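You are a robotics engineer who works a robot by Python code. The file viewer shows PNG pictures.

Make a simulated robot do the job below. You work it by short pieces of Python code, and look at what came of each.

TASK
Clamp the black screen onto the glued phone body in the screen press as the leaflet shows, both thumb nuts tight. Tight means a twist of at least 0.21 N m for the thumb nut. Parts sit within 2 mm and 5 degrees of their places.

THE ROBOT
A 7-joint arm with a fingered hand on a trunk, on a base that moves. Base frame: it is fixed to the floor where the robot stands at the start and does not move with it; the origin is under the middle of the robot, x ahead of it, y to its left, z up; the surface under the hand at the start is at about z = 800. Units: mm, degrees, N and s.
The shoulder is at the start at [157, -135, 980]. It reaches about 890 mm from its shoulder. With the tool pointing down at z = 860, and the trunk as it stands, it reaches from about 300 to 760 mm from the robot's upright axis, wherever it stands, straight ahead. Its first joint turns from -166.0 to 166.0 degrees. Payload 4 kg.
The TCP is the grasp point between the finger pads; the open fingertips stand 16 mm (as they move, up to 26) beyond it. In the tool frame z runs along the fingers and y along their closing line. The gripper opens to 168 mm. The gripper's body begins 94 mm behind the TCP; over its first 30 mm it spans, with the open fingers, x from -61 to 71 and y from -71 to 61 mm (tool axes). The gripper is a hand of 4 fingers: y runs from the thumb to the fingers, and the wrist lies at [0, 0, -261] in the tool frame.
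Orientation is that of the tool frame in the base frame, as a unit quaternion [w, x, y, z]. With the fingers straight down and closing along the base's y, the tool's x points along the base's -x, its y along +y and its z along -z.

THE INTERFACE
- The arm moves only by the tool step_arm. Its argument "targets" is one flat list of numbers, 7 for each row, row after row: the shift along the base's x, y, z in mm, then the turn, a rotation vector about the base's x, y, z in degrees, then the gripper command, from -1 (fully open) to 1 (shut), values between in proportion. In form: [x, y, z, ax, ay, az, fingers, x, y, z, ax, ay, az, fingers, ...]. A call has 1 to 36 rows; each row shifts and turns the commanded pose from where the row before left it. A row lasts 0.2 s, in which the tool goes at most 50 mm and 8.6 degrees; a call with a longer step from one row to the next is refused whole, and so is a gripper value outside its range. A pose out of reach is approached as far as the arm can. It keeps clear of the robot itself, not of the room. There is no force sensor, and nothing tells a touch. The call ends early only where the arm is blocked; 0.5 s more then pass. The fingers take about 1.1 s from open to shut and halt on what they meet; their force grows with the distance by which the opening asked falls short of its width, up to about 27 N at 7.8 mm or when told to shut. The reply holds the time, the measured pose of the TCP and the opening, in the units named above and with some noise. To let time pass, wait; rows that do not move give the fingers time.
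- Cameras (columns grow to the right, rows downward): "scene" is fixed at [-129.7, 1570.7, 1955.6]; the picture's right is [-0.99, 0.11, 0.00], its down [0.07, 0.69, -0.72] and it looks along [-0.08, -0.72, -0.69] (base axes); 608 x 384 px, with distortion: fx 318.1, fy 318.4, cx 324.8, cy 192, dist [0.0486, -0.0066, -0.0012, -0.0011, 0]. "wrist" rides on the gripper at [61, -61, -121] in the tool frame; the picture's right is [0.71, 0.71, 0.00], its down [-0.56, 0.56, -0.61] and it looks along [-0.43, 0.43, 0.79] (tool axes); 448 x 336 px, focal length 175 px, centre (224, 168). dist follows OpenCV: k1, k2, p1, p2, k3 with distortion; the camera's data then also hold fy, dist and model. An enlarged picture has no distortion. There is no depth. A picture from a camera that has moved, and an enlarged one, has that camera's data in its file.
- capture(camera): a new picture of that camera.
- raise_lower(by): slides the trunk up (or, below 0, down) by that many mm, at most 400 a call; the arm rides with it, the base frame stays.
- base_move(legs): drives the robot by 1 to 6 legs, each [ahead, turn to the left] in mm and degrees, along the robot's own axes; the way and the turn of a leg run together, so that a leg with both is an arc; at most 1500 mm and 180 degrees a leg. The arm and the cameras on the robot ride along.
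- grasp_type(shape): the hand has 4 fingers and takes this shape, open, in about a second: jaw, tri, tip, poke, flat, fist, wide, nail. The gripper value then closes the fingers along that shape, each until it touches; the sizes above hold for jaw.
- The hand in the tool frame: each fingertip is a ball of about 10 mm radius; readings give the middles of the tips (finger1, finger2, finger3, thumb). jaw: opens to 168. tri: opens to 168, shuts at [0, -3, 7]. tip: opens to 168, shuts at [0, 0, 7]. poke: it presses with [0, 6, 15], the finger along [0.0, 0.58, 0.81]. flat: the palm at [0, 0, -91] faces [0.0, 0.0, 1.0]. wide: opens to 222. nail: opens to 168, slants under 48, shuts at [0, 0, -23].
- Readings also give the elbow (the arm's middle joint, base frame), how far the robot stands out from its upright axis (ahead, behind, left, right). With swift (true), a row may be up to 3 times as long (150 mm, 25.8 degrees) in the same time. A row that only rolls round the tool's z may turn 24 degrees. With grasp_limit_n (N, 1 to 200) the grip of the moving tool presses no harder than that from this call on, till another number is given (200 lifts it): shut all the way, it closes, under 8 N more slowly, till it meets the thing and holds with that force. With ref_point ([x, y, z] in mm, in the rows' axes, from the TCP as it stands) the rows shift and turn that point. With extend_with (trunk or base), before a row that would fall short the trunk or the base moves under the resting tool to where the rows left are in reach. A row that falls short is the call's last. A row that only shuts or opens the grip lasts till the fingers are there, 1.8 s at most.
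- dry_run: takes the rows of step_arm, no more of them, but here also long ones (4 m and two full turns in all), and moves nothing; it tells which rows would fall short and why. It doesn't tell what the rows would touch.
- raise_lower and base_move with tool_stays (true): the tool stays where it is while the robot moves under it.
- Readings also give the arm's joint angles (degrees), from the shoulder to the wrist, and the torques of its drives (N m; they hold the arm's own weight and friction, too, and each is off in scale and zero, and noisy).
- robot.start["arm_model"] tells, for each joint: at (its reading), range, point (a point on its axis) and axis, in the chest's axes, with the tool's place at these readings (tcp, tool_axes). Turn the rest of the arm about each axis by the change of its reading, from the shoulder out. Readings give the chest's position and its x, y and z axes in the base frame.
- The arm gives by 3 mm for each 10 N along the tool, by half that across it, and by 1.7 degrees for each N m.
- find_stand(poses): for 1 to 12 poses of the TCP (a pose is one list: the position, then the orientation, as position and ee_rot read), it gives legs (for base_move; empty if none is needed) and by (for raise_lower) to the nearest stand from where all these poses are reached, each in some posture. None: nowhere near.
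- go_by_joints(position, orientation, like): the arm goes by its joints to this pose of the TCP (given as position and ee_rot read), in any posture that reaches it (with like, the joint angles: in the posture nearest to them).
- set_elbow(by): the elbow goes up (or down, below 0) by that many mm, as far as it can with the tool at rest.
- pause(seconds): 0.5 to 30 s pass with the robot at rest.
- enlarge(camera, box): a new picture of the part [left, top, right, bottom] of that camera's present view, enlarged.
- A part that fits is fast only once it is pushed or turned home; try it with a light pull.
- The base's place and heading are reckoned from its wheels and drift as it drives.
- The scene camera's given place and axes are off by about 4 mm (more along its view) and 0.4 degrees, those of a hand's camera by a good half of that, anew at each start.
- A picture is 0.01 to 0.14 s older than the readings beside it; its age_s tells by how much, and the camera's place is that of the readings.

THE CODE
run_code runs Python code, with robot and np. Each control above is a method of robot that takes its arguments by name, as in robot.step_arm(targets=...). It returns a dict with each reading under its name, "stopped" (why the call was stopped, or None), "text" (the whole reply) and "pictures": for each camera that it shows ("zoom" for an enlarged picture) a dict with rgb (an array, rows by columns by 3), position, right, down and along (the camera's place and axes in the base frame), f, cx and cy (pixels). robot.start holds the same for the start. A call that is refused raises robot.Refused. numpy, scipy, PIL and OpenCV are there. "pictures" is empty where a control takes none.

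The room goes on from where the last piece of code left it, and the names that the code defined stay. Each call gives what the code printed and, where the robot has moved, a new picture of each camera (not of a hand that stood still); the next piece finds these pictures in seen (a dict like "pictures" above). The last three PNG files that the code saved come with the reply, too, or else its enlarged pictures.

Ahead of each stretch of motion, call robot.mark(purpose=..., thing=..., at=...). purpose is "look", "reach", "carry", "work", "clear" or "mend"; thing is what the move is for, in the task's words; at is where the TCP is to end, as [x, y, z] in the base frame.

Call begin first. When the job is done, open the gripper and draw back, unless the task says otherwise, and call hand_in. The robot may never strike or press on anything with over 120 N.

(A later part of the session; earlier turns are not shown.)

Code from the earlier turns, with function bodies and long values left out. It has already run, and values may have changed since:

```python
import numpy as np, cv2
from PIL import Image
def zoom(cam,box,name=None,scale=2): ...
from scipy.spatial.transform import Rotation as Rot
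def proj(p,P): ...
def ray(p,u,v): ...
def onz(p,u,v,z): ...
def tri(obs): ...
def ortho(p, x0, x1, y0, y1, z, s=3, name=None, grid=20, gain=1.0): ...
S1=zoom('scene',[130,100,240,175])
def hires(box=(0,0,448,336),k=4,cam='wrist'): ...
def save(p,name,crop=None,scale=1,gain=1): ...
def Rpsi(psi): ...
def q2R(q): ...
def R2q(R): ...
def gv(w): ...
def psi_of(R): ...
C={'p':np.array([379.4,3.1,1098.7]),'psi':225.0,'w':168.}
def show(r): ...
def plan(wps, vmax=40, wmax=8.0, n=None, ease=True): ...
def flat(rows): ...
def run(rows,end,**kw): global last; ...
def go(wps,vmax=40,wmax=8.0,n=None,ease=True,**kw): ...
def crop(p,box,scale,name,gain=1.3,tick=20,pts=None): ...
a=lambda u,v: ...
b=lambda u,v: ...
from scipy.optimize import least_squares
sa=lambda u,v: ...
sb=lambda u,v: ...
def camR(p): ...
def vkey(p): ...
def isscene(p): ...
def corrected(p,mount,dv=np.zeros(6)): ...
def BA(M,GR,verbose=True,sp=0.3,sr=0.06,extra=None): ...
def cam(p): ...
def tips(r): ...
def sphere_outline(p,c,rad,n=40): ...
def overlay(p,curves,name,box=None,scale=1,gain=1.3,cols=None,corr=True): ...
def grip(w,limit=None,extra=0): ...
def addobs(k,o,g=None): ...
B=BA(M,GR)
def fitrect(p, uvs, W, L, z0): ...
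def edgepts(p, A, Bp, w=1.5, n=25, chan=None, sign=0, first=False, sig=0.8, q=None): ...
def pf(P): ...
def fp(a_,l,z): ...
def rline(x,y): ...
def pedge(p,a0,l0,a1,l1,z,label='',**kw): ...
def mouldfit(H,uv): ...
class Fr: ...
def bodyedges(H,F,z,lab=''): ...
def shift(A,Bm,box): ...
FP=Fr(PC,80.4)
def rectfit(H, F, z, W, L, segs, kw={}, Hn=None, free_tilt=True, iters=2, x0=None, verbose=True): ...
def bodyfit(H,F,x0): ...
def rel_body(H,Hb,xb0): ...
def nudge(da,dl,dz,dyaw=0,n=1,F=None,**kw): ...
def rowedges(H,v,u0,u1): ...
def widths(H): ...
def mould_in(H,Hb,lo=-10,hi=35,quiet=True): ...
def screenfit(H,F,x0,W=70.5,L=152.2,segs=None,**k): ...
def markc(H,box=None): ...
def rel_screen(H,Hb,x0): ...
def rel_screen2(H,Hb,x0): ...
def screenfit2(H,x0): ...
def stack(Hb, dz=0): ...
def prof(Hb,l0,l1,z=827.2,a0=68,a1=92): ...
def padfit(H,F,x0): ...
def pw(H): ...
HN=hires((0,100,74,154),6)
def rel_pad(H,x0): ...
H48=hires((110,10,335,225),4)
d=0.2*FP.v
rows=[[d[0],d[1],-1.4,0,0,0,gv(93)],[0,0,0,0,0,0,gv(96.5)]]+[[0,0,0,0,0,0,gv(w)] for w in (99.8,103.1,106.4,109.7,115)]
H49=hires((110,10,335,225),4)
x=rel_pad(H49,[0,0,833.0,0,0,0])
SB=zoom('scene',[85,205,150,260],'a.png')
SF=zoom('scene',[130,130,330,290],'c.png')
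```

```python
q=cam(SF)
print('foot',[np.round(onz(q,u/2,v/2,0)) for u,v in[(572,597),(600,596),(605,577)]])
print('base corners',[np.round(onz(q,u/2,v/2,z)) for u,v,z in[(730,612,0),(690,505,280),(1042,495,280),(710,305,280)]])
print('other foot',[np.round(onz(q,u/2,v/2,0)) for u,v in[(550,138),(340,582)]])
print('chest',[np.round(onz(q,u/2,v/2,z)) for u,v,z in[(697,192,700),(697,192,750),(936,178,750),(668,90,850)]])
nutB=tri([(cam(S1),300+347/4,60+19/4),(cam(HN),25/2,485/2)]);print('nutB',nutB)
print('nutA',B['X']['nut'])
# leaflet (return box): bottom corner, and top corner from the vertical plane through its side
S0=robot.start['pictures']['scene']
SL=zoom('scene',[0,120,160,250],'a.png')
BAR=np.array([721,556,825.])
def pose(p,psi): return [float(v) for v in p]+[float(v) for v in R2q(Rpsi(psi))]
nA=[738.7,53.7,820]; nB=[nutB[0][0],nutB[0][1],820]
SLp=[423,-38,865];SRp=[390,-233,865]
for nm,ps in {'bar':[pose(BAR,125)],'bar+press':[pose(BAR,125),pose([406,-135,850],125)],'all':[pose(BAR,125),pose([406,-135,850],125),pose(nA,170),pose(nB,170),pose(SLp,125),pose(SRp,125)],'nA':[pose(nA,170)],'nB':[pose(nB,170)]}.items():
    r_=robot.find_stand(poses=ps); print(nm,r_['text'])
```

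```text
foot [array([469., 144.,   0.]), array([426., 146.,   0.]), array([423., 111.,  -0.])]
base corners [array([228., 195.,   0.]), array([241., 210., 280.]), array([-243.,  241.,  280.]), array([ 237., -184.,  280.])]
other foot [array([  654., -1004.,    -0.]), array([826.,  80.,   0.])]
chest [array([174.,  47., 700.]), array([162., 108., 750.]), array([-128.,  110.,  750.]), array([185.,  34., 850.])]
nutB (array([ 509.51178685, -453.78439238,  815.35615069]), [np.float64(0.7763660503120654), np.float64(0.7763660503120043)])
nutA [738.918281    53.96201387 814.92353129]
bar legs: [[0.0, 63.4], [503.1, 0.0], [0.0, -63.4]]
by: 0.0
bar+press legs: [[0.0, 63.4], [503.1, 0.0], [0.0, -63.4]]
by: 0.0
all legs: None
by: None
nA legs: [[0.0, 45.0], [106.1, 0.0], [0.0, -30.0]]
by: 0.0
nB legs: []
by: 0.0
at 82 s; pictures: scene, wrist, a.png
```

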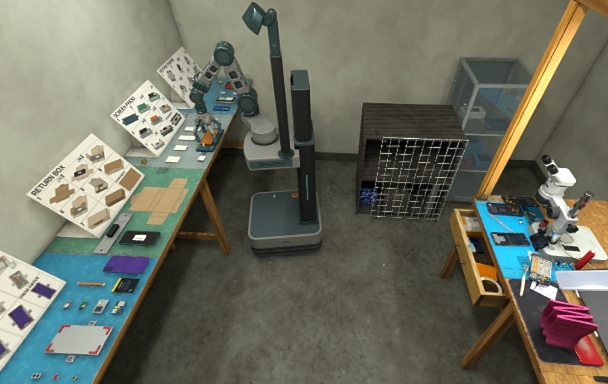

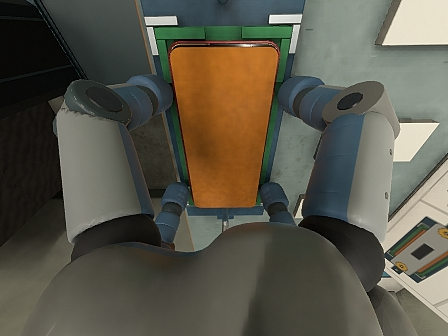

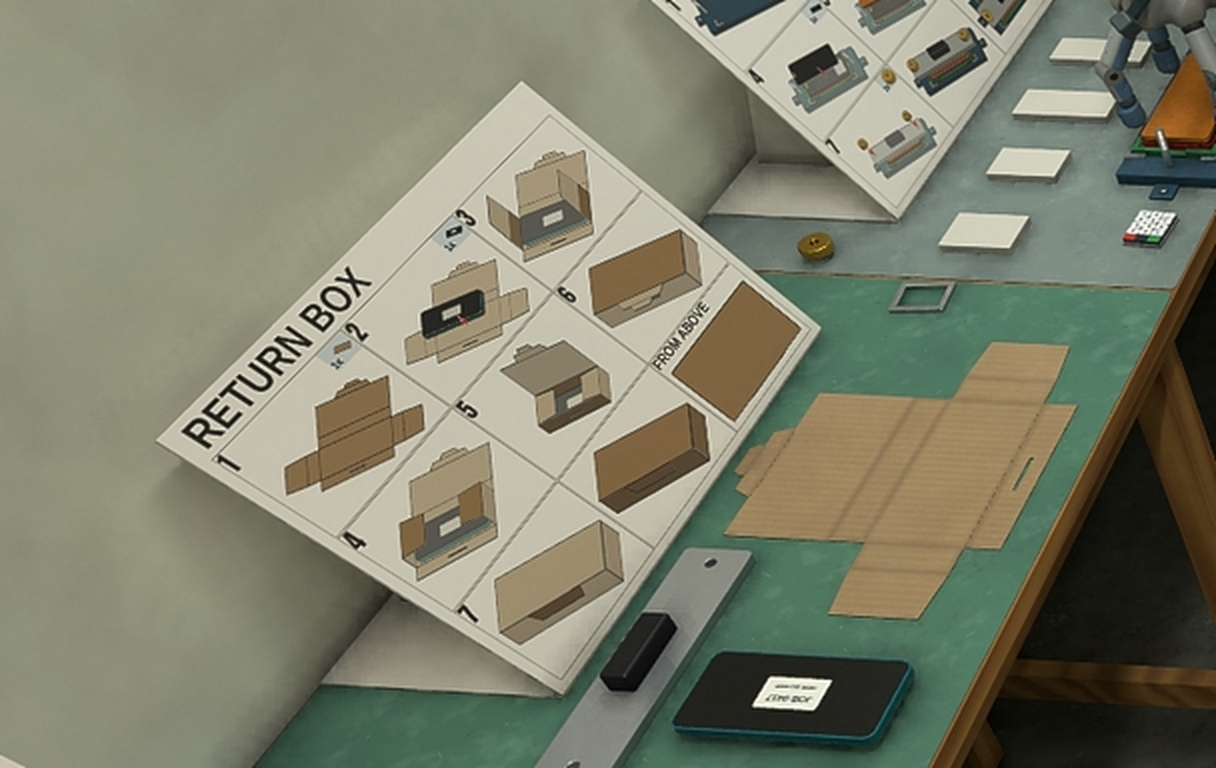

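```python
AM=robot.start['arm_model']; AMq=np.array(AM['at']);AMp=np.array(AM['point']);AMa=np.array(AM['axis']);AMa/=np.linalg.norm(AMa,axis=1)[:,None]
RNG=np.array(AM['range'])
def fk(q):
    R=np.eye(3);t=np.zeros(3);pts=[]
    for i in range(7):
        pts.append(R@AMp[i]+t)
        Ri=Rot.from_rotvec(AMa[i]*np.radians(q[i]-AMq[i])).as_matrix(); ti=AMp[i]-Ri@AMp[i]
        t=R@ti+t; R=R@Ri
    return R@np.array(AM['tcp'])+t,R@np.array(AM['tool_axes']).T,np.array(pts)
print(fk(last['joint angles'])[0]+last['chest position'],last['position'])
def ik(p,psi,q0,base=(0,0,0),zc=1059):
    Rb=Rot.from_euler('z',base[2],degrees=True).as_matrix(); pl=Rb.T@(np.array(p)-[base[0],base[1],zc]); Rl=Rb.T@Rpsi(psi)
    def f(q):
        P,R,_=fk(q); return np.r_[P-pl,300*Rot.from_matrix(R@Rl.T).as_rotvec(),0.003*(q-q0)]
    s=least_squares(f,np.clip(q0,RNG[:,0]+1,RNG[:,1]-1),bounds=(RNG[:,0],RNG[:,1])); return s.x,np.linalg.norm(s.fun[:6])
q0=np.array([29,-48,32,104,0,44,-18.])
for nm,p in(('nA',nA),('nB',nB)):
    q_,e=ik(p,170,q0);print(nm,np.round(q_),round(e,2))
for psi in (80,125,170):
    d=np.array(nA)-C['p']
    print(psi,robot.dry_run(targets=[0,0,80,0,0,0,-0.3, d[0],d[1],0,0,0,psi-C['psi'],-0.3, 0,0,d[2]-80,0,0,0,-0.3])['text'])
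# leaflets: planes from their corners
def leaf(q,bl,br,tl,tr):
    A=onz(q,*bl,800.4);Bq=onz(q,*br,800.4); d=(Bq-A)/np.linalg.norm(Bq-A); out=[A,Bq]
    for P0,uv in((A,tl),(Bq,tr)):
        o,dd=ray(q,*uv); t=((P0-o)@d)/(dd@d); out.append(o+t*dd)
    n=np.array([-d[1],d[0],0]); h=out[2]-A
    print(np.round(out),'slope',np.degrees(np.arctan2(h[2],abs(h@n)))); return out
LF1=leaf(cam(SL),(566/2,696/2),(821/2,328/2),(156/2,442/2),(521/2,82/2))
Sx=zoom('scene',[100,70,200,170],'a.png')
```

```text
[ 406.0342479  -138.02972009  839.01800637] [406.1, -138.1, 840.2]
nA [ 12. -22.  60.  52.   0.  67. -25.] 0.0
nB [ 61. -22.  49.  74.   0.  57. -75.] 0.0
80 every row is in reach
fingertips at the last pose, as now bent (base frame): [[793.0, 91.0, 812.0], [776.0, -1.0, 812.0], [684.0, 16.0, 812.0], [700.0, 108.0, 812.0]]
125 every row is in reach
fingertips at the last pose, as now bent (base frame): [[750.0, 119.0, 812.0], [803.0, 42.0, 812.0], [727.0, -11.0, 812.0], [673.0, 65.0, 812.0]]
170 every row is in reach
fingertips at the last pose, as now bent (base frame): [[701.0, 108.0, 812.0], [793.0, 91.0, 812.0], [776.0, -1.0, 812.0], [684.0, 15.0, 812.0]]
[[ 773.  579.  800.]
 [ 706.  163.  800.]
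 [ 922.  555. 1062.]
 [ 854.  139. 1062.]] slope 59.94131037614801
at 82 s; pictures: scene, wrist, a.png
```

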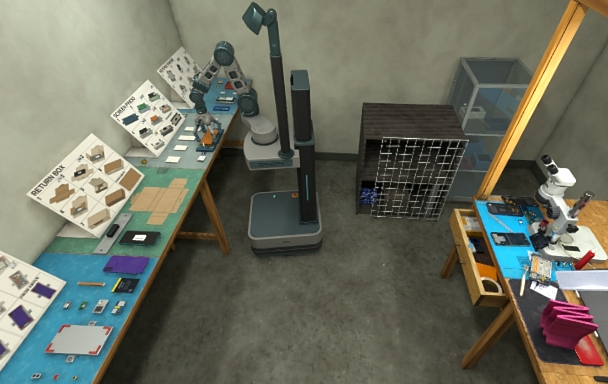

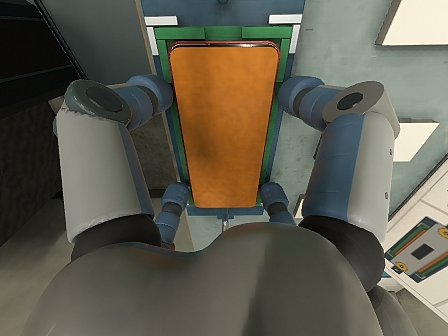

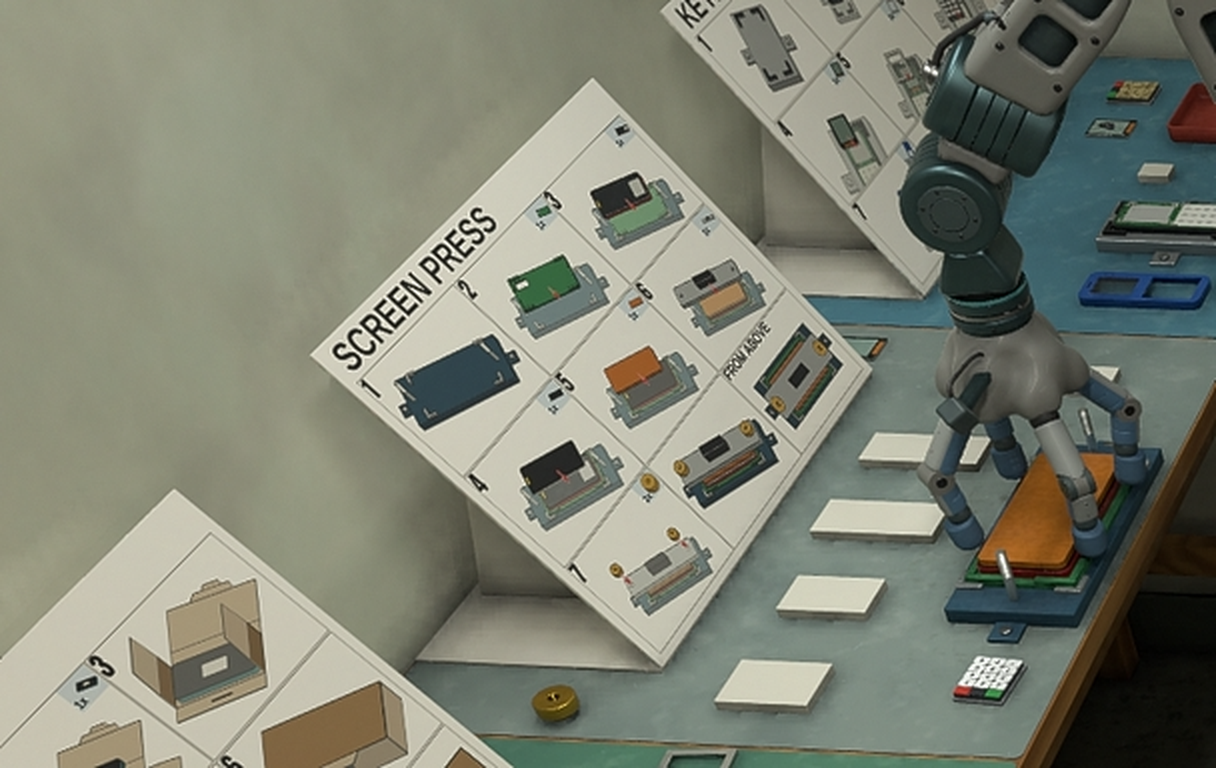

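```python
LF0=leaf(cam(Sx),(664/2,667/2),(873/2,370/2),(311/2,356/2),(593/2,78/2))
print(ik([721,556,825],80.5,np.array([60,-30,45,80,0,55,60.]),base=(99,272,70)))
robot.mark(purpose='clear',thing='orange pad',at=[412,-130,920])
r=go([((406.8,-137,865),79.3,115),((412,-130,920),79.3,90)],vmax=30)
robot.mark(purpose='reach',thing='press bar',at=[721,556,826])
r=robot.base_move(legs=[[0,70],[290,0]]); last=r
print(r['text'])
```

```text
[[ 678.    3.  800.]
 [ 609. -410.  800.]
 [ 828.  -22. 1060.]
 [ 756. -435. 1062.]] slope 59.75208437832925
(array([ 63.50733137, -19.07818553,  48.80431692,  72.70284328,   0.00334329,  58.48136952,  80.0723208 ]), np.float64(8.227662628922237e-05))
t 83.6 pos [411.2, -130.5, 918.8] psi 79.44 zaxis [-0.0019 -0.0006 -1.    ] w 93.5 stopped None
  tips [[55.2, -0.3, 6.8], [0.3, 57.3, 7.2], [-55.7, 0.1, 6.4], [-0.2, -56.5, 6.6]] 
  q [59.5, -62.2, -3.9, 131.2, 0.0, 52.9, 58.2] tau [-0.49, 0.41, -7.41, -6.28, -0.09, -0.02, 0.01] chest [-0.2, -0.6, 1058.8]
  cmd [ 412. -130.  920.] 79.3 90.0 rows 4
time: 88.9
position: [374.3, 613.0, 917.7]
ee_rot: [0.0, 0.619, 0.786, -0.001]
width: 90.1
shape: jaw
fingertips: [[54.0, -0.2, 6.3], [0.4, 55.0, 5.9], [-54.1, -0.1, 6.0], [-0.5, -53.9, 5.6]]
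joint angles: [59.5, -62.0, -3.9, 131.0, -0.1, 53.0, 58.1]
joint torques: [-0.12, 0.35, -7.49, -6.09, -0.03, 0.05, 0.02]
elbow: [296.1, 375.7, 1323.8]
trunk travel left (down, up): [-544.0, 46.0]
robot x, y, heading: [101.2, 272.3, 69.1]
stands out: [494.0, 255.0, 267.0, 267.0]
chest position: [105.0, 273.3, 1059.5]
chest axes: [[0.3573, 0.934, -0.0003], [-0.934, 0.3573, 0.0], [0.0001, 0.0002, 1.0]]
at 89 s; pictures: scene, wrist
```

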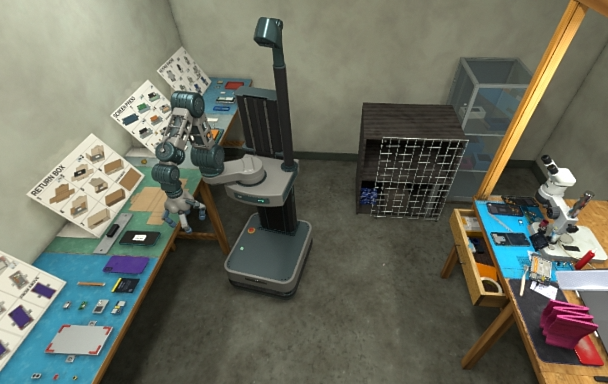

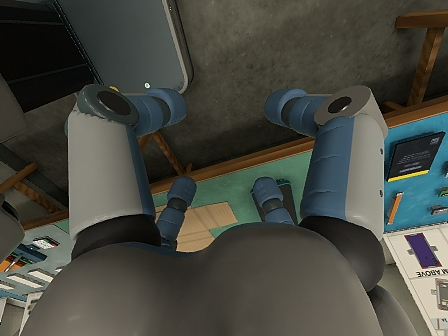

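```python
C['p']=np.array(last['position'],float)+[0,0,1];C['psi']=psi_of(q2R(last['ee_rot']));C['w']=90.
print(C)
rows,end=plan([((560,590,918),112,70),((690,566,900),84,58),((716,562,872),80.5,58)],vmax=40,wmax=8)
print(robot.dry_run(targets=flat(rows))['text'],len(rows))
r=run(rows,end,grasp_limit_n=200)
H50=hires((110,0,335,235),4)
save(H50,'a.png',gain=1.3)
p=zoom('scene',[70,170,170,260],'b.png')
```

```text
{'p': array([374.3, 613. , 918.7]), 'psi': np.float64(148.55687286633767), 'w': 90.0}
every row is in reach
fingertips at the last pose, as now bent (base frame): [[760.0, 592.0, 866.0], [748.0, 516.0, 866.0], [672.0, 529.0, 866.0], [685.0, 605.0, 866.0]] 12
t 91.8 pos [716.5, 559.6, 873.1] psi 80.75 zaxis [-0.0038 -0.0012 -1.    ] w 59.1 stopped None
  tips [[39.3, -0.2, 7.1], [0.4, 38.1, 5.9], [-38.3, -0.2, 6.2], [-0.1, -38.4, 6.6]] 
  q [61.4, -18.3, 41.9, 75.0, -0.1, 63.3, 80.4] tau [-0.41, 0.67, -17.45, -6.6, -0.08, 0.06, 0.07] chest [104.8, 272.9, 1059.7]
  cmd [716. 562. 872.] 80.5 58.0 rows 12
at 92 s; pictures: scene, wrist, a.png, b.png
```

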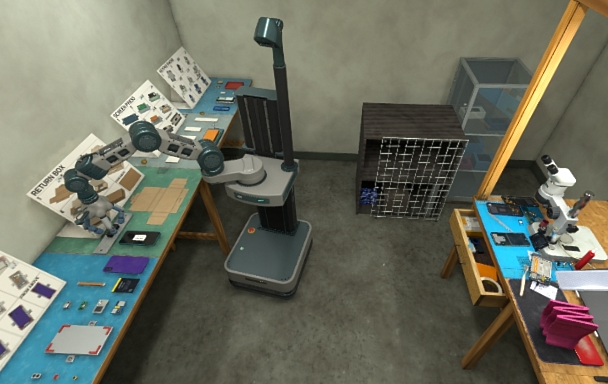

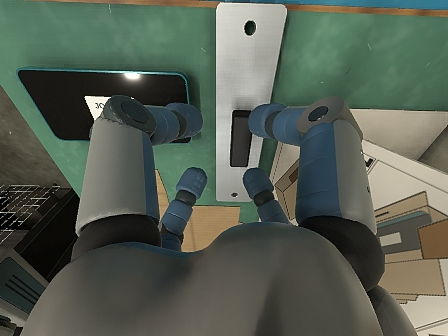

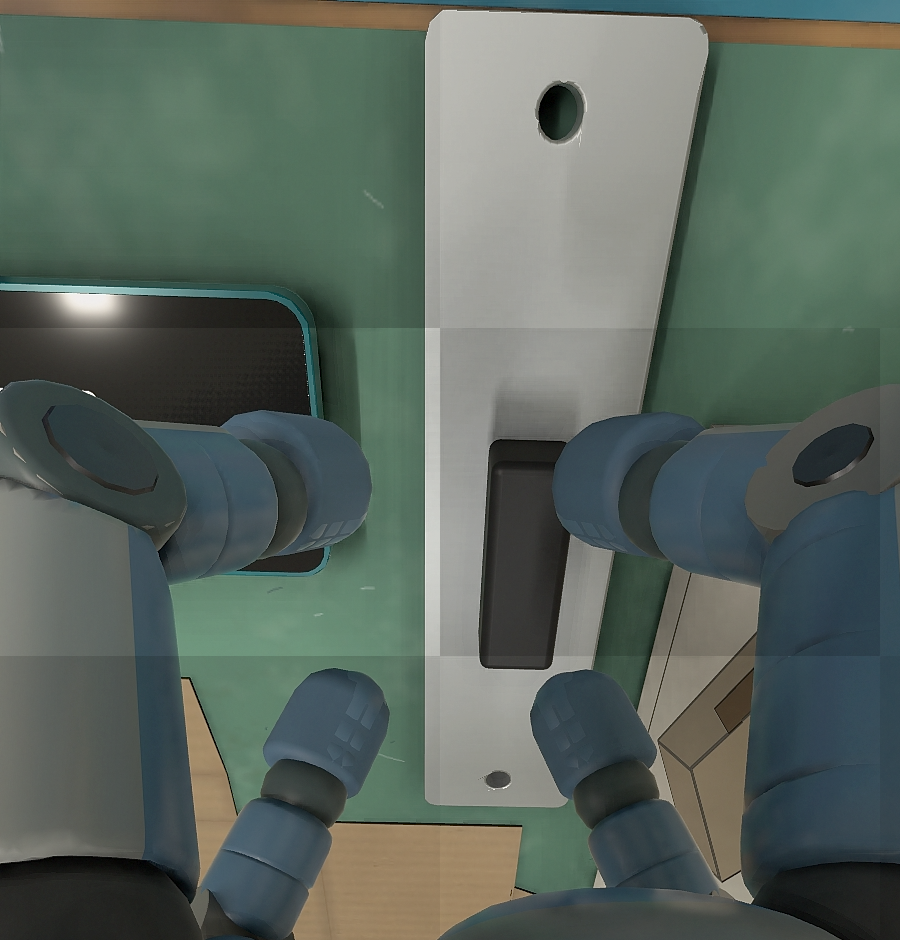

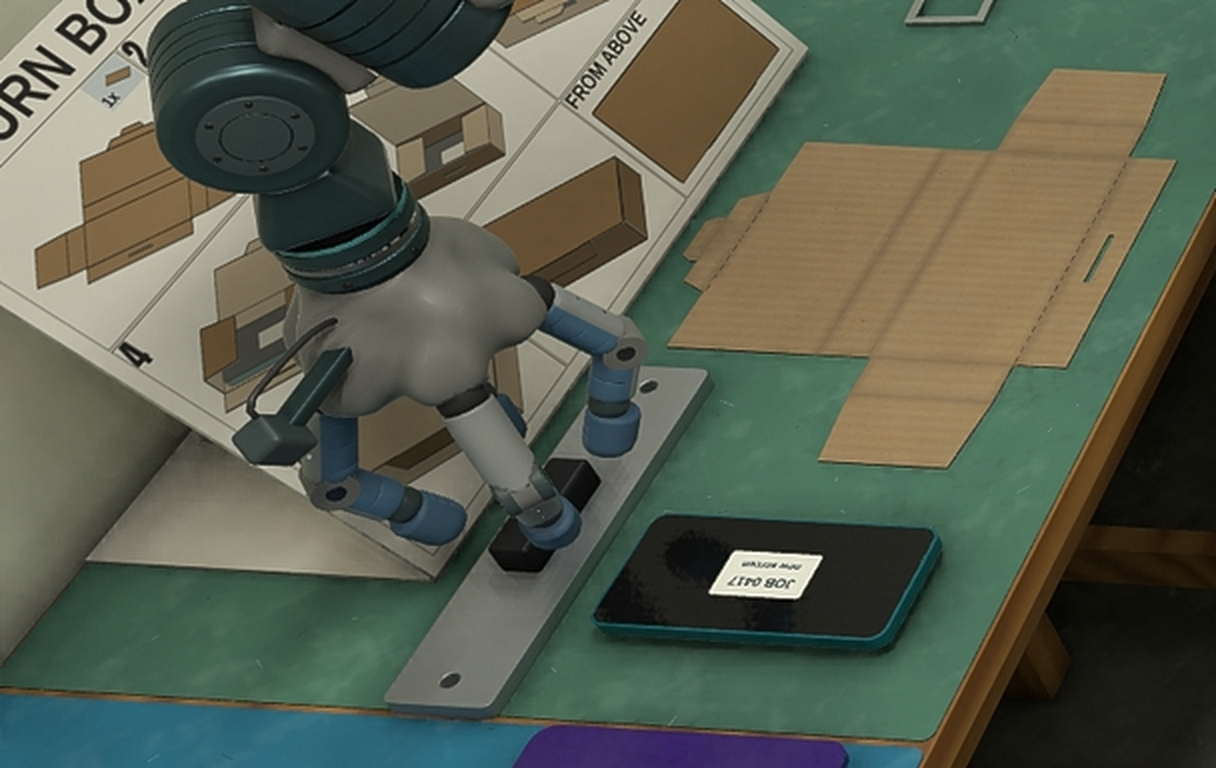

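```python
q=cam(H50)
for z in (807.5,808.4,809.5):
    h1=onz(q,560,112,z);h2=onz(q,498,779,z);d=h1-h2
    print(z,np.round(h1,1),np.round(h2,1),'len %.1f ang %.2f'%(np.linalg.norm(d),np.degrees(np.arctan2(d[1],d[0]))),np.round((h1+h2)/2,1))
h1=onz(q,560,112,808.4);h2=onz(q,498,779,808.4);d=h1-h2
FR=Fr((h1+h2)/2,np.degrees(np.arctan2(d[1],d[0])))
FR.edge(H50,45,28,105,28,808.4,'+l',w=2.5,chan=[1,0,0]);FR.edge(H50,-100,-28,105,-28,808.4,'-l',w=2.5,chan=[1,0,0]);FR.edge(H50,-114,-20,-114,15,808.4,'far',w=3,chan=[1,0,0]);FR.edge(H50,114,-20,114,15,808.4,'near',w=3,chan=[1,0,0])
for z in(824,826.4,828): print(z,[np.round(FR.to(onz(q,u,v,z)),1) for u,v in[(479,665),(552,667),(488,462)]])
print('handle foot',FR.to(onz(q,495,440,808.4)),'hole',[np.round(FR.to(onz(q,u,v,808.4)),1) for u,v in[(534,112),(587,112),(560,80),(560,144),(539,112),(582,112)]])
print('leaflet corner',FR.to(onz(q,672,575,800.4)),FR.to(onz(q,650,665,800.4)),'tcp',FR.to(last['position']))
crop(H50,(500,60,620,165),7,'a.png')
```

```text
807.5 [749.5 640.6 807.5] [712.8 445.5 807.5] len 198.6 ang 79.35 [731.1 543.  807.5]
808.4 [749.4 640.6 808.4] [712.9 446.4 808.4] len 197.6 ang 79.35 [731.1 543.5 808.4]
809.5 [749.2 640.6 809.5] [712.9 447.6 809.5] len 196.4 ang 79.35 [731.1 544.1 809.5]
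+l l=28.18 at a=75 yaw 0.02 sd 0.02 n 24
-l l=-27.71 at a=2 yaw 0.01 sd 0.00 n 23
far a=-114.35 at l=-2 yaw 0.30 sd 0.07 n 25
Traceback (most recent call last):
  File "code86", line 7, in <module>
    FR.edge(H50,45,28,105,28,808.4,'+l',w=2.5,chan=[1,0,0]);FR.edge(H50,-100,-28,105,-28,808.4,'-l',w=2.5,chan=[1,0,0]);FR.edge(H50,-114,-20,-114,15,808.4,'far',w=3,chan=[1,0,0]);FR.edge(H50,114,-20,114,15,808.4,'near',w=3,chan=[1,0,0])
                                                                                                                                                                                   ~~~~~~~^^^^^^^^^^^^^^^^^^^^^^^^^^^^^^^^^^^^^^^^^^^^^^^^^^
  File "code37", line 7, in edge
    E=s.to(edgepts(p,s.at(a0,l0,z),s.at(a1,l1,z),**kw))
  File "code37", line 4, in to
    def to(s,P): d=np.asarray(P,float)[...,:2]-s.c; return np.stack([d@s.u,d@s.v],-1)
                   ~~~~~~~~~~~~~~~~~~~~~~~~~~~^~~~
ValueError: operands could not be broadcast together with shapes (0,) (2,)
at 92 s; pictures: none, as the robot has not moved
```

```python
for z in(824,826.4,828): print(z,[np.round(FR.to(onz(q,u,v,z)),1) for u,v in[(479,665),(552,667),(488,462)]])
print('handle foot',FR.to(onz(q,495,440,808.4)),'hole',[np.round(FR.to(onz(q,u,v,808.4)),1) for u,v in[(534,112),(587,112),(560,80),(560,144),(539,112),(582,112)]])
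print('leaflet edge',FR.to(onz(q,672,575,800.4)),FR.to(onz(q,650,665,800.4)),'tcp',FR.to(last['position']))
crop(H50,(500,60,620,165),7,'a.png');crop(H50,(440,420,600,690),3.5,'b.png',gain=2)
```

```text
824 [array([-32.7, -10.7]), array([-32.8,  11.5]), array([ 30.6, -11.5])]
826.4 [array([-30.9, -10.8]), array([-31.,  11.]), array([ 31.5, -11.6])]
828 [array([-29.6, -10.9]), array([-29.7,  10.7]), array([ 32.2, -11.7])]
handle foot [30.5804888  -9.14368462] hole [array([98.7, -5.3]), array([99. ,  5.5]), array([103.8,  -0.6]), array([93.6,  0.6]), array([98.7, -4.3]), array([98.9,  4.5])]
leaflet edge [-13.34245699  49.51932106] [-48.94776245  49.66522516] tcp [ 13.10392528 -17.3296601 ]
at 92 s; pictures: a.png, b.png
```

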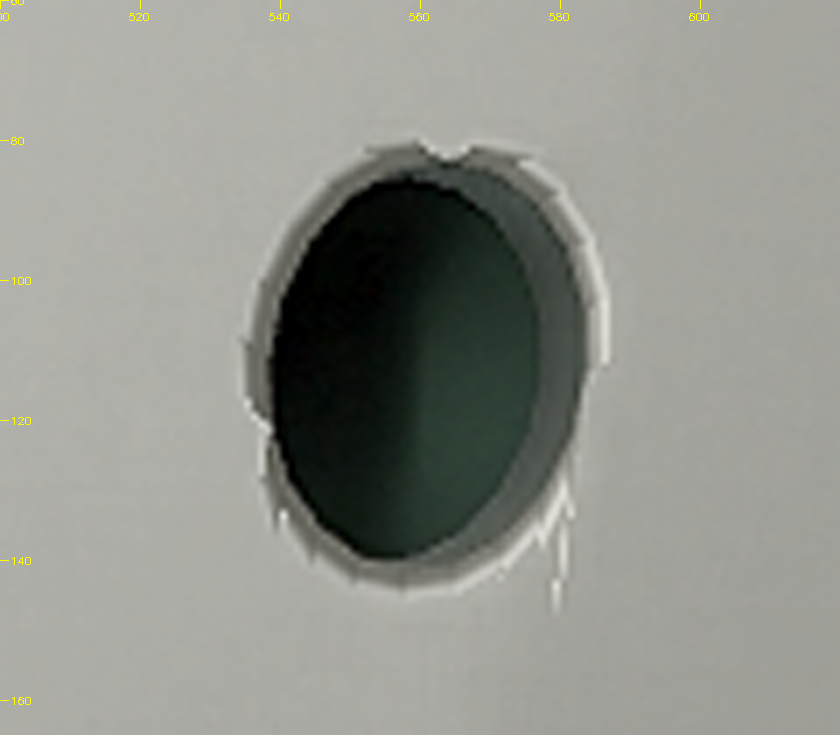

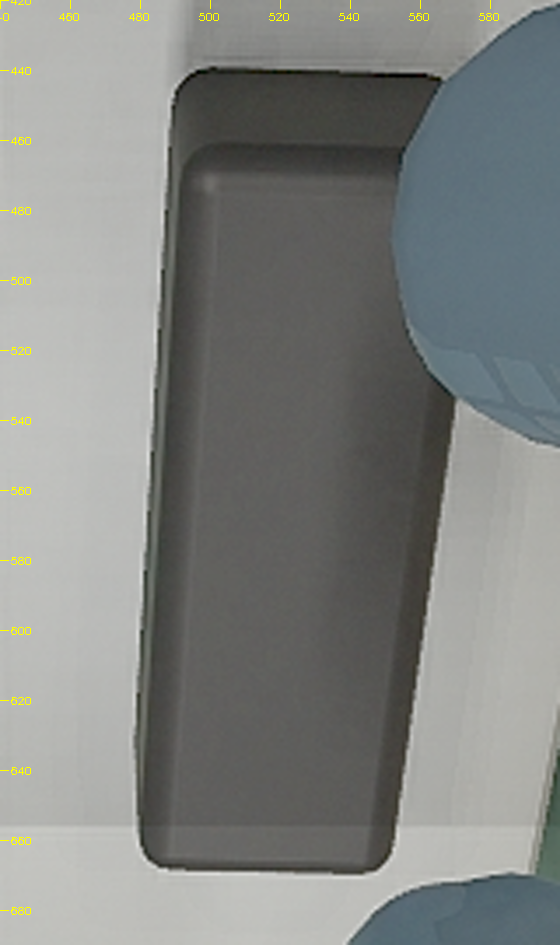

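```python
Pb=FR.at(5,-0.6,828.8)+[-0.5,1.5,0];print(Pb)
robot.mark(purpose='reach',thing='press bar',at=[float(v) for v in Pb])
r=go([((Pb[0]-1,Pb[1]+1,852),79.2,54),(Pb,79.1,52)],vmax=18)
print(np.round(FR.to(tips(r)),1),np.round(tips(r)[:,2],1))
H51=hires((110,0,335,235),4)
save(H51,'a.png',gain=1.3)
p=zoom('scene',[70,190,140,250],'b.png')
```

```text
[730.94402937 550.04418171 828.8       ]
t 93.0 pos [731.7, 549.1, 830.1] psi 79.44 zaxis [-0.0038 -0.0012 -1.    ] w 52.2 stopped None
  tips [[35.3, -0.1, 6.7], [-0.2, 35.2, 6.2], [-34.7, 0.0, 5.3], [0.2, -35.8, 7.2]] 
  q [61.4, -16.3, 48.1, 73.3, -0.1, 58.8, 79.7] tau [0.18, -0.07, -18.31, -6.02, 0.06, -0.09, 0.01] chest [104.9, 272.8, 1059.7]
  cmd [730.94 550.04 828.8 ] 79.1 52.0 rows 4
[[ 30.7  24.4]
 [-19.4  24.3]
 [-19.  -25. ]
 [ 31.  -25.7]] [823.3 823.9 824.9 822.9]
at 93 s; pictures: scene, wrist, a.png, b.png
```

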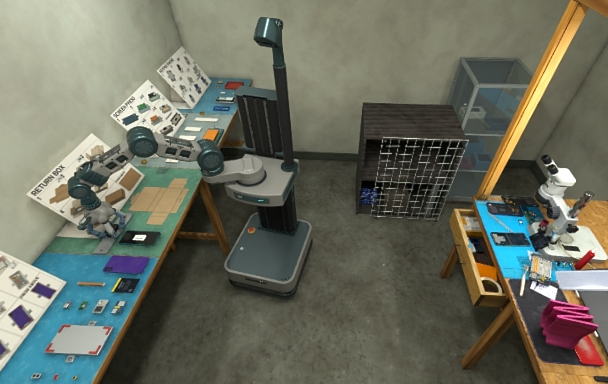

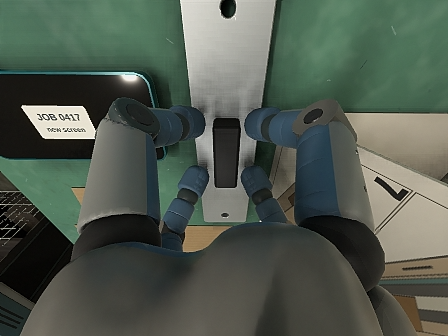

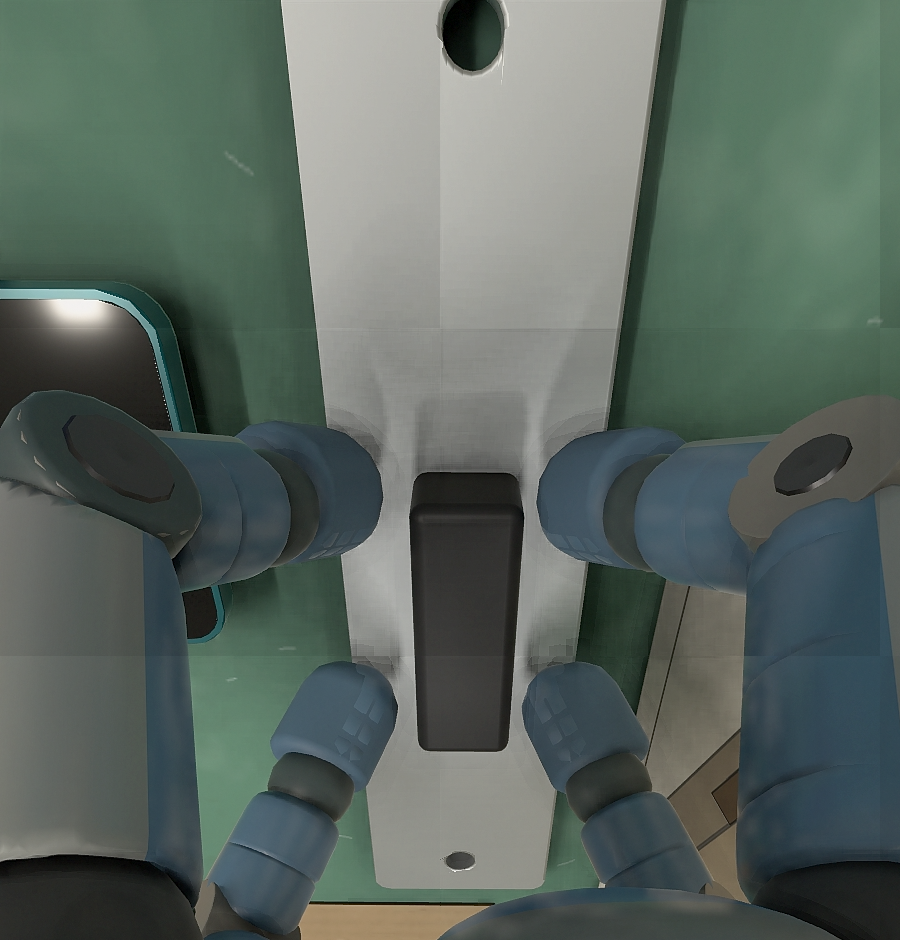

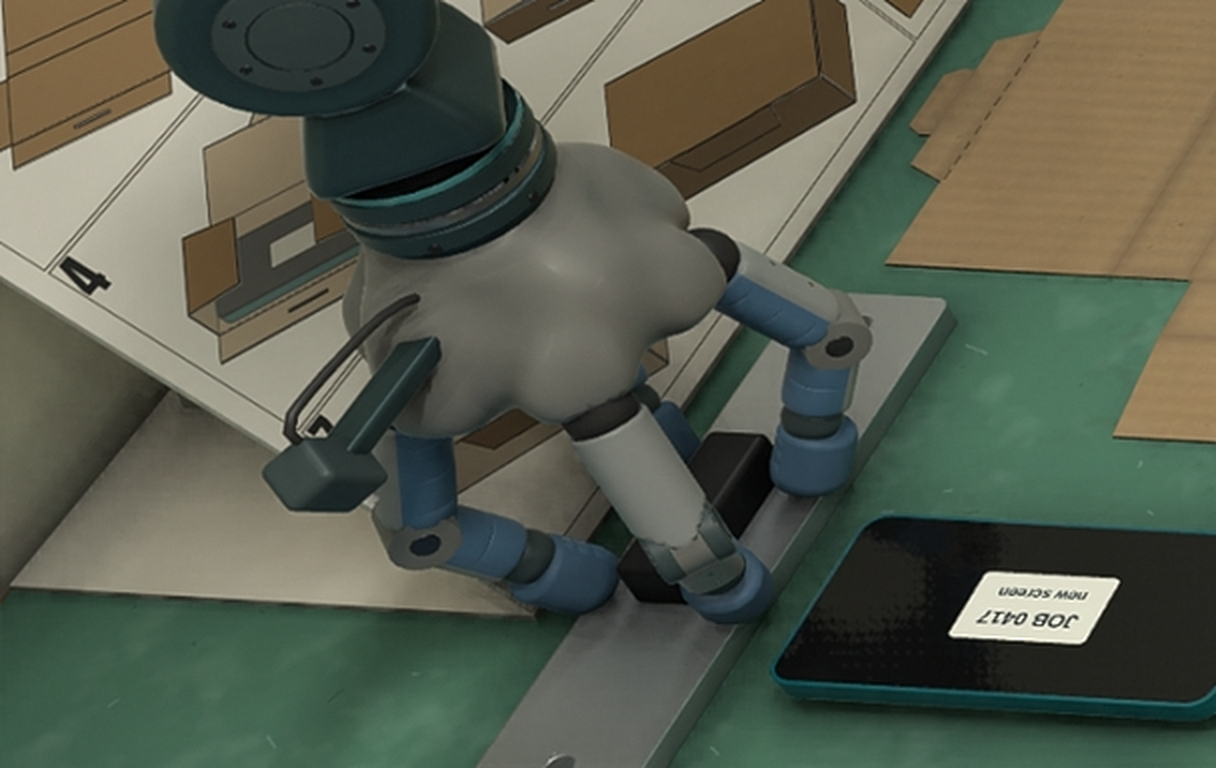

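```python
d=np.r_[0.5*FR.u+1.0*FR.v,-2.6]
r=run([list(d)+[0,0,0,gv(48)],[0,0,0,0,0,0,1],[0,0,0,0,0,0,1]],np.r_[C['p']+d,C['psi'],0],grasp_limit_n=20)
print(np.round(FR.to(tips(r)),1),np.round(tips(r)[:,2],1))
H52=hires((170,0,282,235),4)
robot.mark(purpose='carry',thing='press bar',at=[407,-130,860])
r=go([(C['p']+[-1,0,14],C['psi'],0)],n=4)
H53=hires((170,0,282,235),4)
Image.fromarray(np.hstack([H52['rgb'],H53['rgb']])).save('a.png')
```

```text
t 94.5 pos [730.8, 549.7, 827.0] psi 79.55 zaxis [-0.0044  0.0007 -1.    ] w 32.7 stopped None
  tips [[25.1, 0.5, 5.7], [-0.6, 25.3, 5.9], [-24.6, -0.4, 6.1], [-0.2, -24.3, 5.4]] 
  q [61.3, -16.2, 48.6, 72.7, -0.3, 58.7, 79.7] tau [1.3, 0.76, -17.22, -5.3, 0.52, 0.15, 0.0] chest [104.7, 272.9, 1059.7]
  cmd [732.02 550.35 826.2 ] 79.1 0.0 rows 3
[[ 23.5  16.6]
 [-12.2  16.1]
 [-11.2 -19.1]
 [ 23.  -18.9]] [821.2 821.  821.  821.7]
t 95.7 pos [730.5, 549.4, 840.7] psi 79.44 zaxis [-0.0038 -0.0012 -1.    ] w 33.3 stopped None
  tips [[25.1, 0.5, 5.7], [-0.6, 25.3, 5.9], [-24.6, -0.4, 6.1], [-0.2, -24.3, 5.4]] 
  q [61.1, -15.9, 47.0, 72.7, -0.1, 60.4, 79.6] tau [-0.44, 0.42, -19.47, -7.54, 0.01, 0.05, 0.01] chest [105.1, 273.0, 1059.7]
  cmd [731.02 550.35 840.2 ] 79.1 0.0 rows 4
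at 96 s; pictures: scene, wrist, a.png
```

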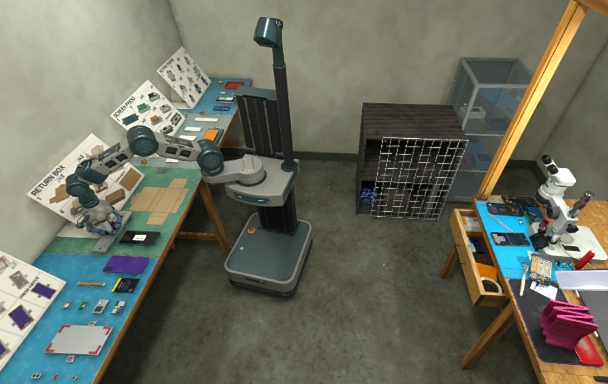

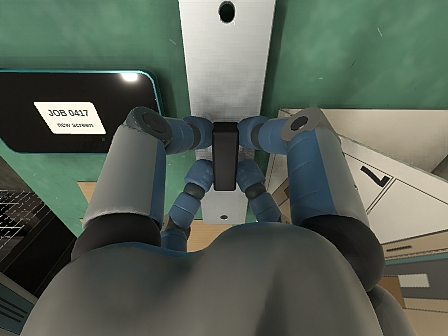

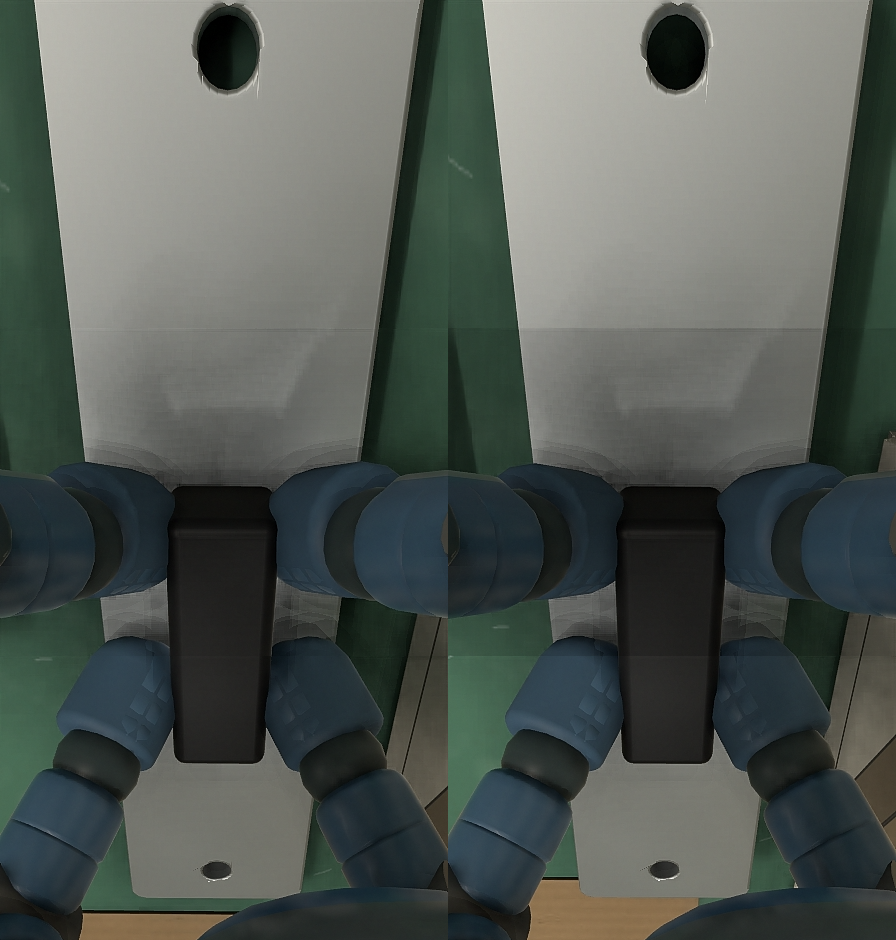

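```python
rows,end=plan([((718,552,878),79.5,0),((620,568,910),88,0),((480,590,915),122,0),((372,607,912),149.3,0)],vmax=36,wmax=7)
print(robot.dry_run(targets=flat(rows))['text'],len(rows))
r=run(rows,end)
H54=hires((170,0,282,235),4)
print(shift(H53,H54,(180,0,280,110)),shift(H53,H54,(190,850,245,890)))
if r['stopped'] is None and r['width']>28:
    r=robot.base_move(legs=[[-290,0],[0,-70]]); last=r
    print(r['text'])
    H55=hires((110,0,335,235),4); save(H55,'a.png',gain=1.3)
    p=zoom('scene',[170,105,240,160],'b.png')
```

```text
every row is in reach
fingertips at the last pose, as now bent (base frame): [[366.0, 630.0, 906.0], [396.0, 612.0, 906.0], [378.0, 581.0, 906.0], [349.0, 600.0, 906.0]] 14
t 98.9 pos [371.0, 607.3, 911.9] psi 149.38 zaxis [ 0.004   0.0019 -1.    ] w 33.5 stopped None
  tips [[25.1, 0.5, 5.7], [0.3, 24.2, 6.0], [-23.4, 0.9, 6.4], [-0.2, -24.3, 5.4]] 
  q [56.6, -58.7, -5.7, 134.8, 0.1, 50.8, 56.7] tau [-0.38, -0.04, -8.33, -6.61, 0.06, -0.02, -0.02] chest [105.0, 273.0, 1059.6]
  cmd [372. 607. 912.] 149.3 0.0 rows 14
[ 1.66 -3.09] [0.55 0.25]
time: 104.6
position: [405.6, -132.6, 911.4]
ee_rot: [0.0, 0.957, 0.29, 0.0]
width: 33.4
shape: jaw
fingertips: [[24.2, 0.7, 4.8], [0.3, 24.2, 6.0], [-24.6, 0.1, 4.4], [-0.2, -24.3, 5.4]]
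joint angles: [56.6, -58.6, -5.7, 134.7, 0.0, 51.1, 56.7]
joint torques: [-0.21, 0.46, -7.77, -6.77, -0.01, -0.07, 0.01]
elbow: [160.1, -136.0, 1323.7]
trunk travel left (down, up): [-544.0, 46.0]
robot x, y, heading: [4.2, 5.1, -1.3]
stands out: [473.0, 255.0, 267.0, 267.0]
chest position: [2.5, 7.1, 1059.9]
chest axes: [[0.9997, -0.025, -0.0002], [0.025, 0.9997, 0.0001], [0.0002, -0.0001, 1.0]]
at 105 s; pictures: scene, wrist, a.png, b.png
```

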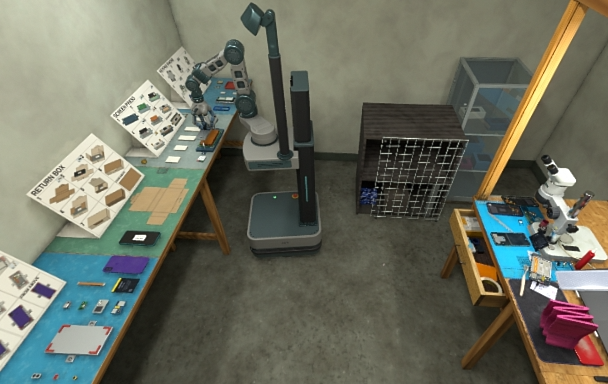

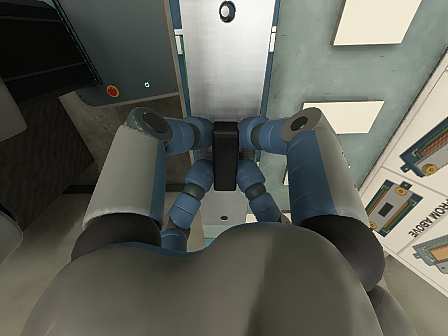

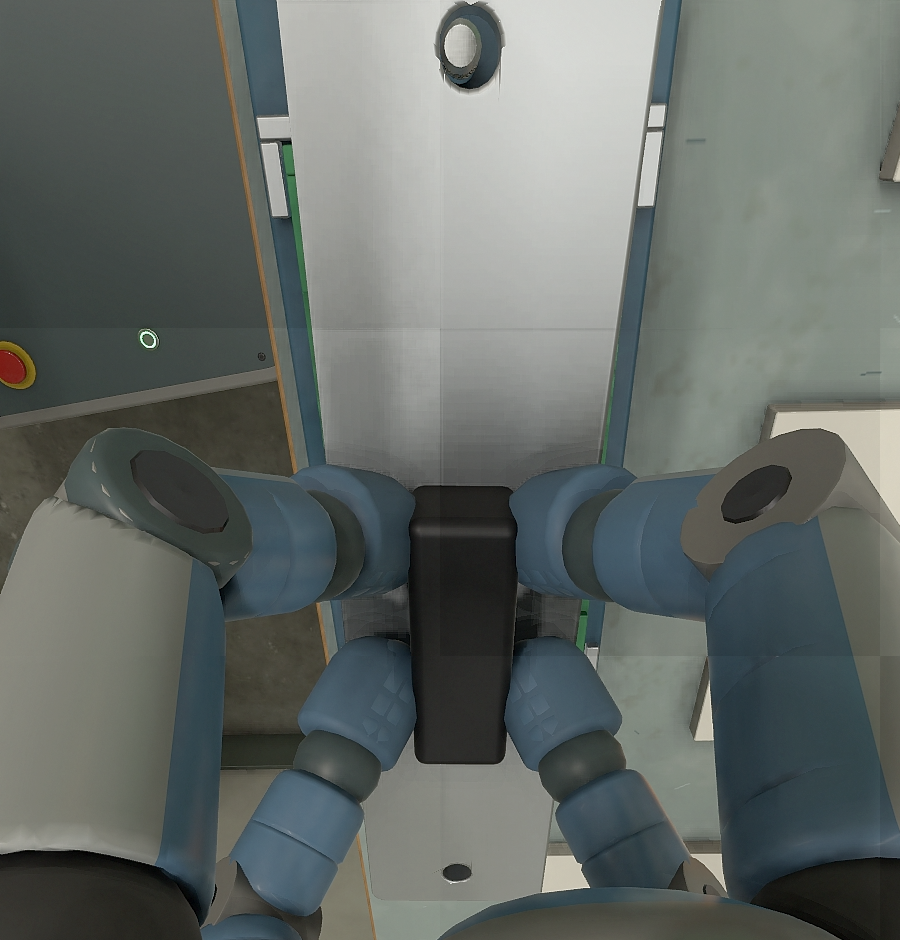

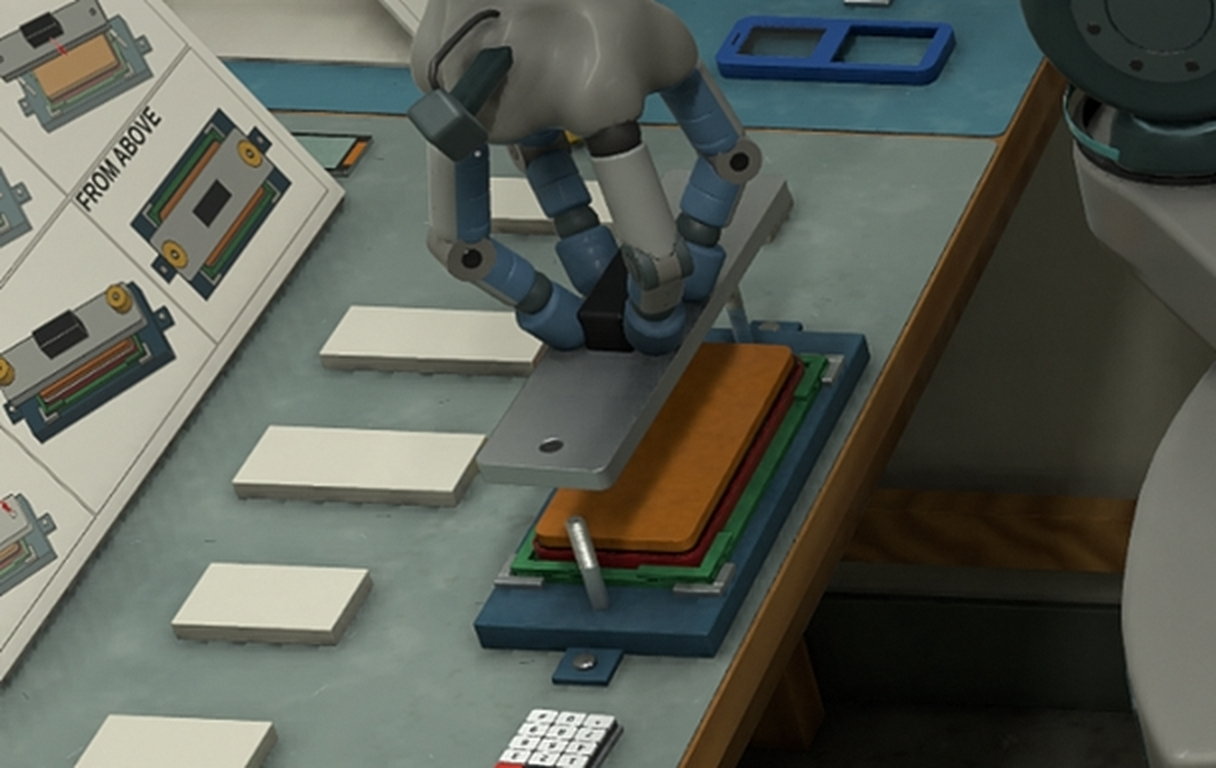

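```python
C['p']=np.array(last['position'],float)+[0,0,0.3];C['psi']=psi_of(q2R(last['ee_rot']));C['w']=0.
print(C,H55['position'])
H55b=hires((190,0,264,54),6);H55c=hires((186,195,260,249),6)
crop(H55b,(140,0,300,160),5,'a.png',tick=10);crop(H55c,(120,90,340,220),5,'b.png',tick=10)
q=cam(H55)
s=onz(q,460,46,858.78);print('stud',s)
F2=Fr(s[:2]-99*np.array([np.cos(np.radians(80)),np.sin(np.radians(80))]),80)
c1=F2.edge(H55,35,50.5,65,50.5,812.76,'plate +l',w=3,chan=[-1,0,1],sign=1)
c2=F2.edge(H55,35,-50.5,65,-50.5,812.76,'plate -l',w=3,chan=[-1,0,1],sign=-1)
c1=F2.edge(H55,-60,50.5,-40,50.5,812.76,'plate +l far',w=3,chan=[-1,0,1],sign=1)
c2=F2.edge(H55,-60,-50.5,-40,-50.5,812.76,'plate -l far',w=3,chan=[-1,0,1],sign=-1)
c1=F2.edge(H55,93,50.5,106,50.5,812.76,'plate +l near',w=3,chan=[-1,0,1],sign=1)
c2=F2.edge(H55,93,-50.5,106,-50.5,812.76,'plate -l near',w=3,chan=[-1,0,1],sign=-1)
print('brackets',F2.to(onz(q,256,116,817.46)),F2.to(onz(q,667,103,817.46)))
for z in(892,893,894):
    h1=onz(q,470,48,z);h2=onz(q,457,872.5,z);print(z,F2.to(h1),F2.to(h2),np.linalg.norm(h1-h2))
for a0,a1 in((45,100),(-110,-75)):
    F2.edge(H55,a0,29,a1,29,893,'bar +l',w=3,chan=[1,0,0],sign=1);F2.edge(H55,a0,-27.5,a1,-27.5,893,'bar -l',w=3,chan=[1,0,0],sign=0)
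```

```text
{'p': array([ 405.6, -132.6,  911.7]), 'psi': np.float64(78.71679753547656), 'w': 0.0} [ 422.2  -49.  1032.3]
stud [423.30057928 -39.16879015 858.78      ]
plate +l l=51.17 at a=50 yaw 0.47 sd 0.03 n 25
plate -l l=-50.21 at a=50 yaw 0.42 sd 0.03 n 25
plate +l far l=52.27 at a=-50 yaw -1.97 sd 0.40 n 18
plate -l far l=-51.55 at a=-50 yaw -10.22 sd 1.93 n 25
plate +l near l=50.75 at a=100 yaw 0.51 sd 0.02 n 24
plate -l near l=-50.62 at a=100 yaw 0.48 sd 0.02 n 25
brackets [ 89.98731909 -48.95932763] [90.87097461 49.32906619]
892 [96.51321014  1.34224482] [-104.93542589   -3.58566706] 201.50890122860898
893 [96.44756797  1.32697105] [-103.56527016   -3.56581781] 200.07267379379243
894 [96.38192579  1.31169727] [-102.19511443   -3.54596855] 198.63644635897595
bar +l l=28.23 at a=72 yaw -1.30 sd 0.01 n 20
bar -l l=-27.31 at a=72 yaw -1.42 sd 0.01 n 21
bar +l l=28.19 at a=-92 yaw 0.53 sd 1.78 n 25
bar -l l=-28.61 at a=-92 yaw -2.56 sd 1.69 n 25
at 105 s; pictures: a.png, b.png
```

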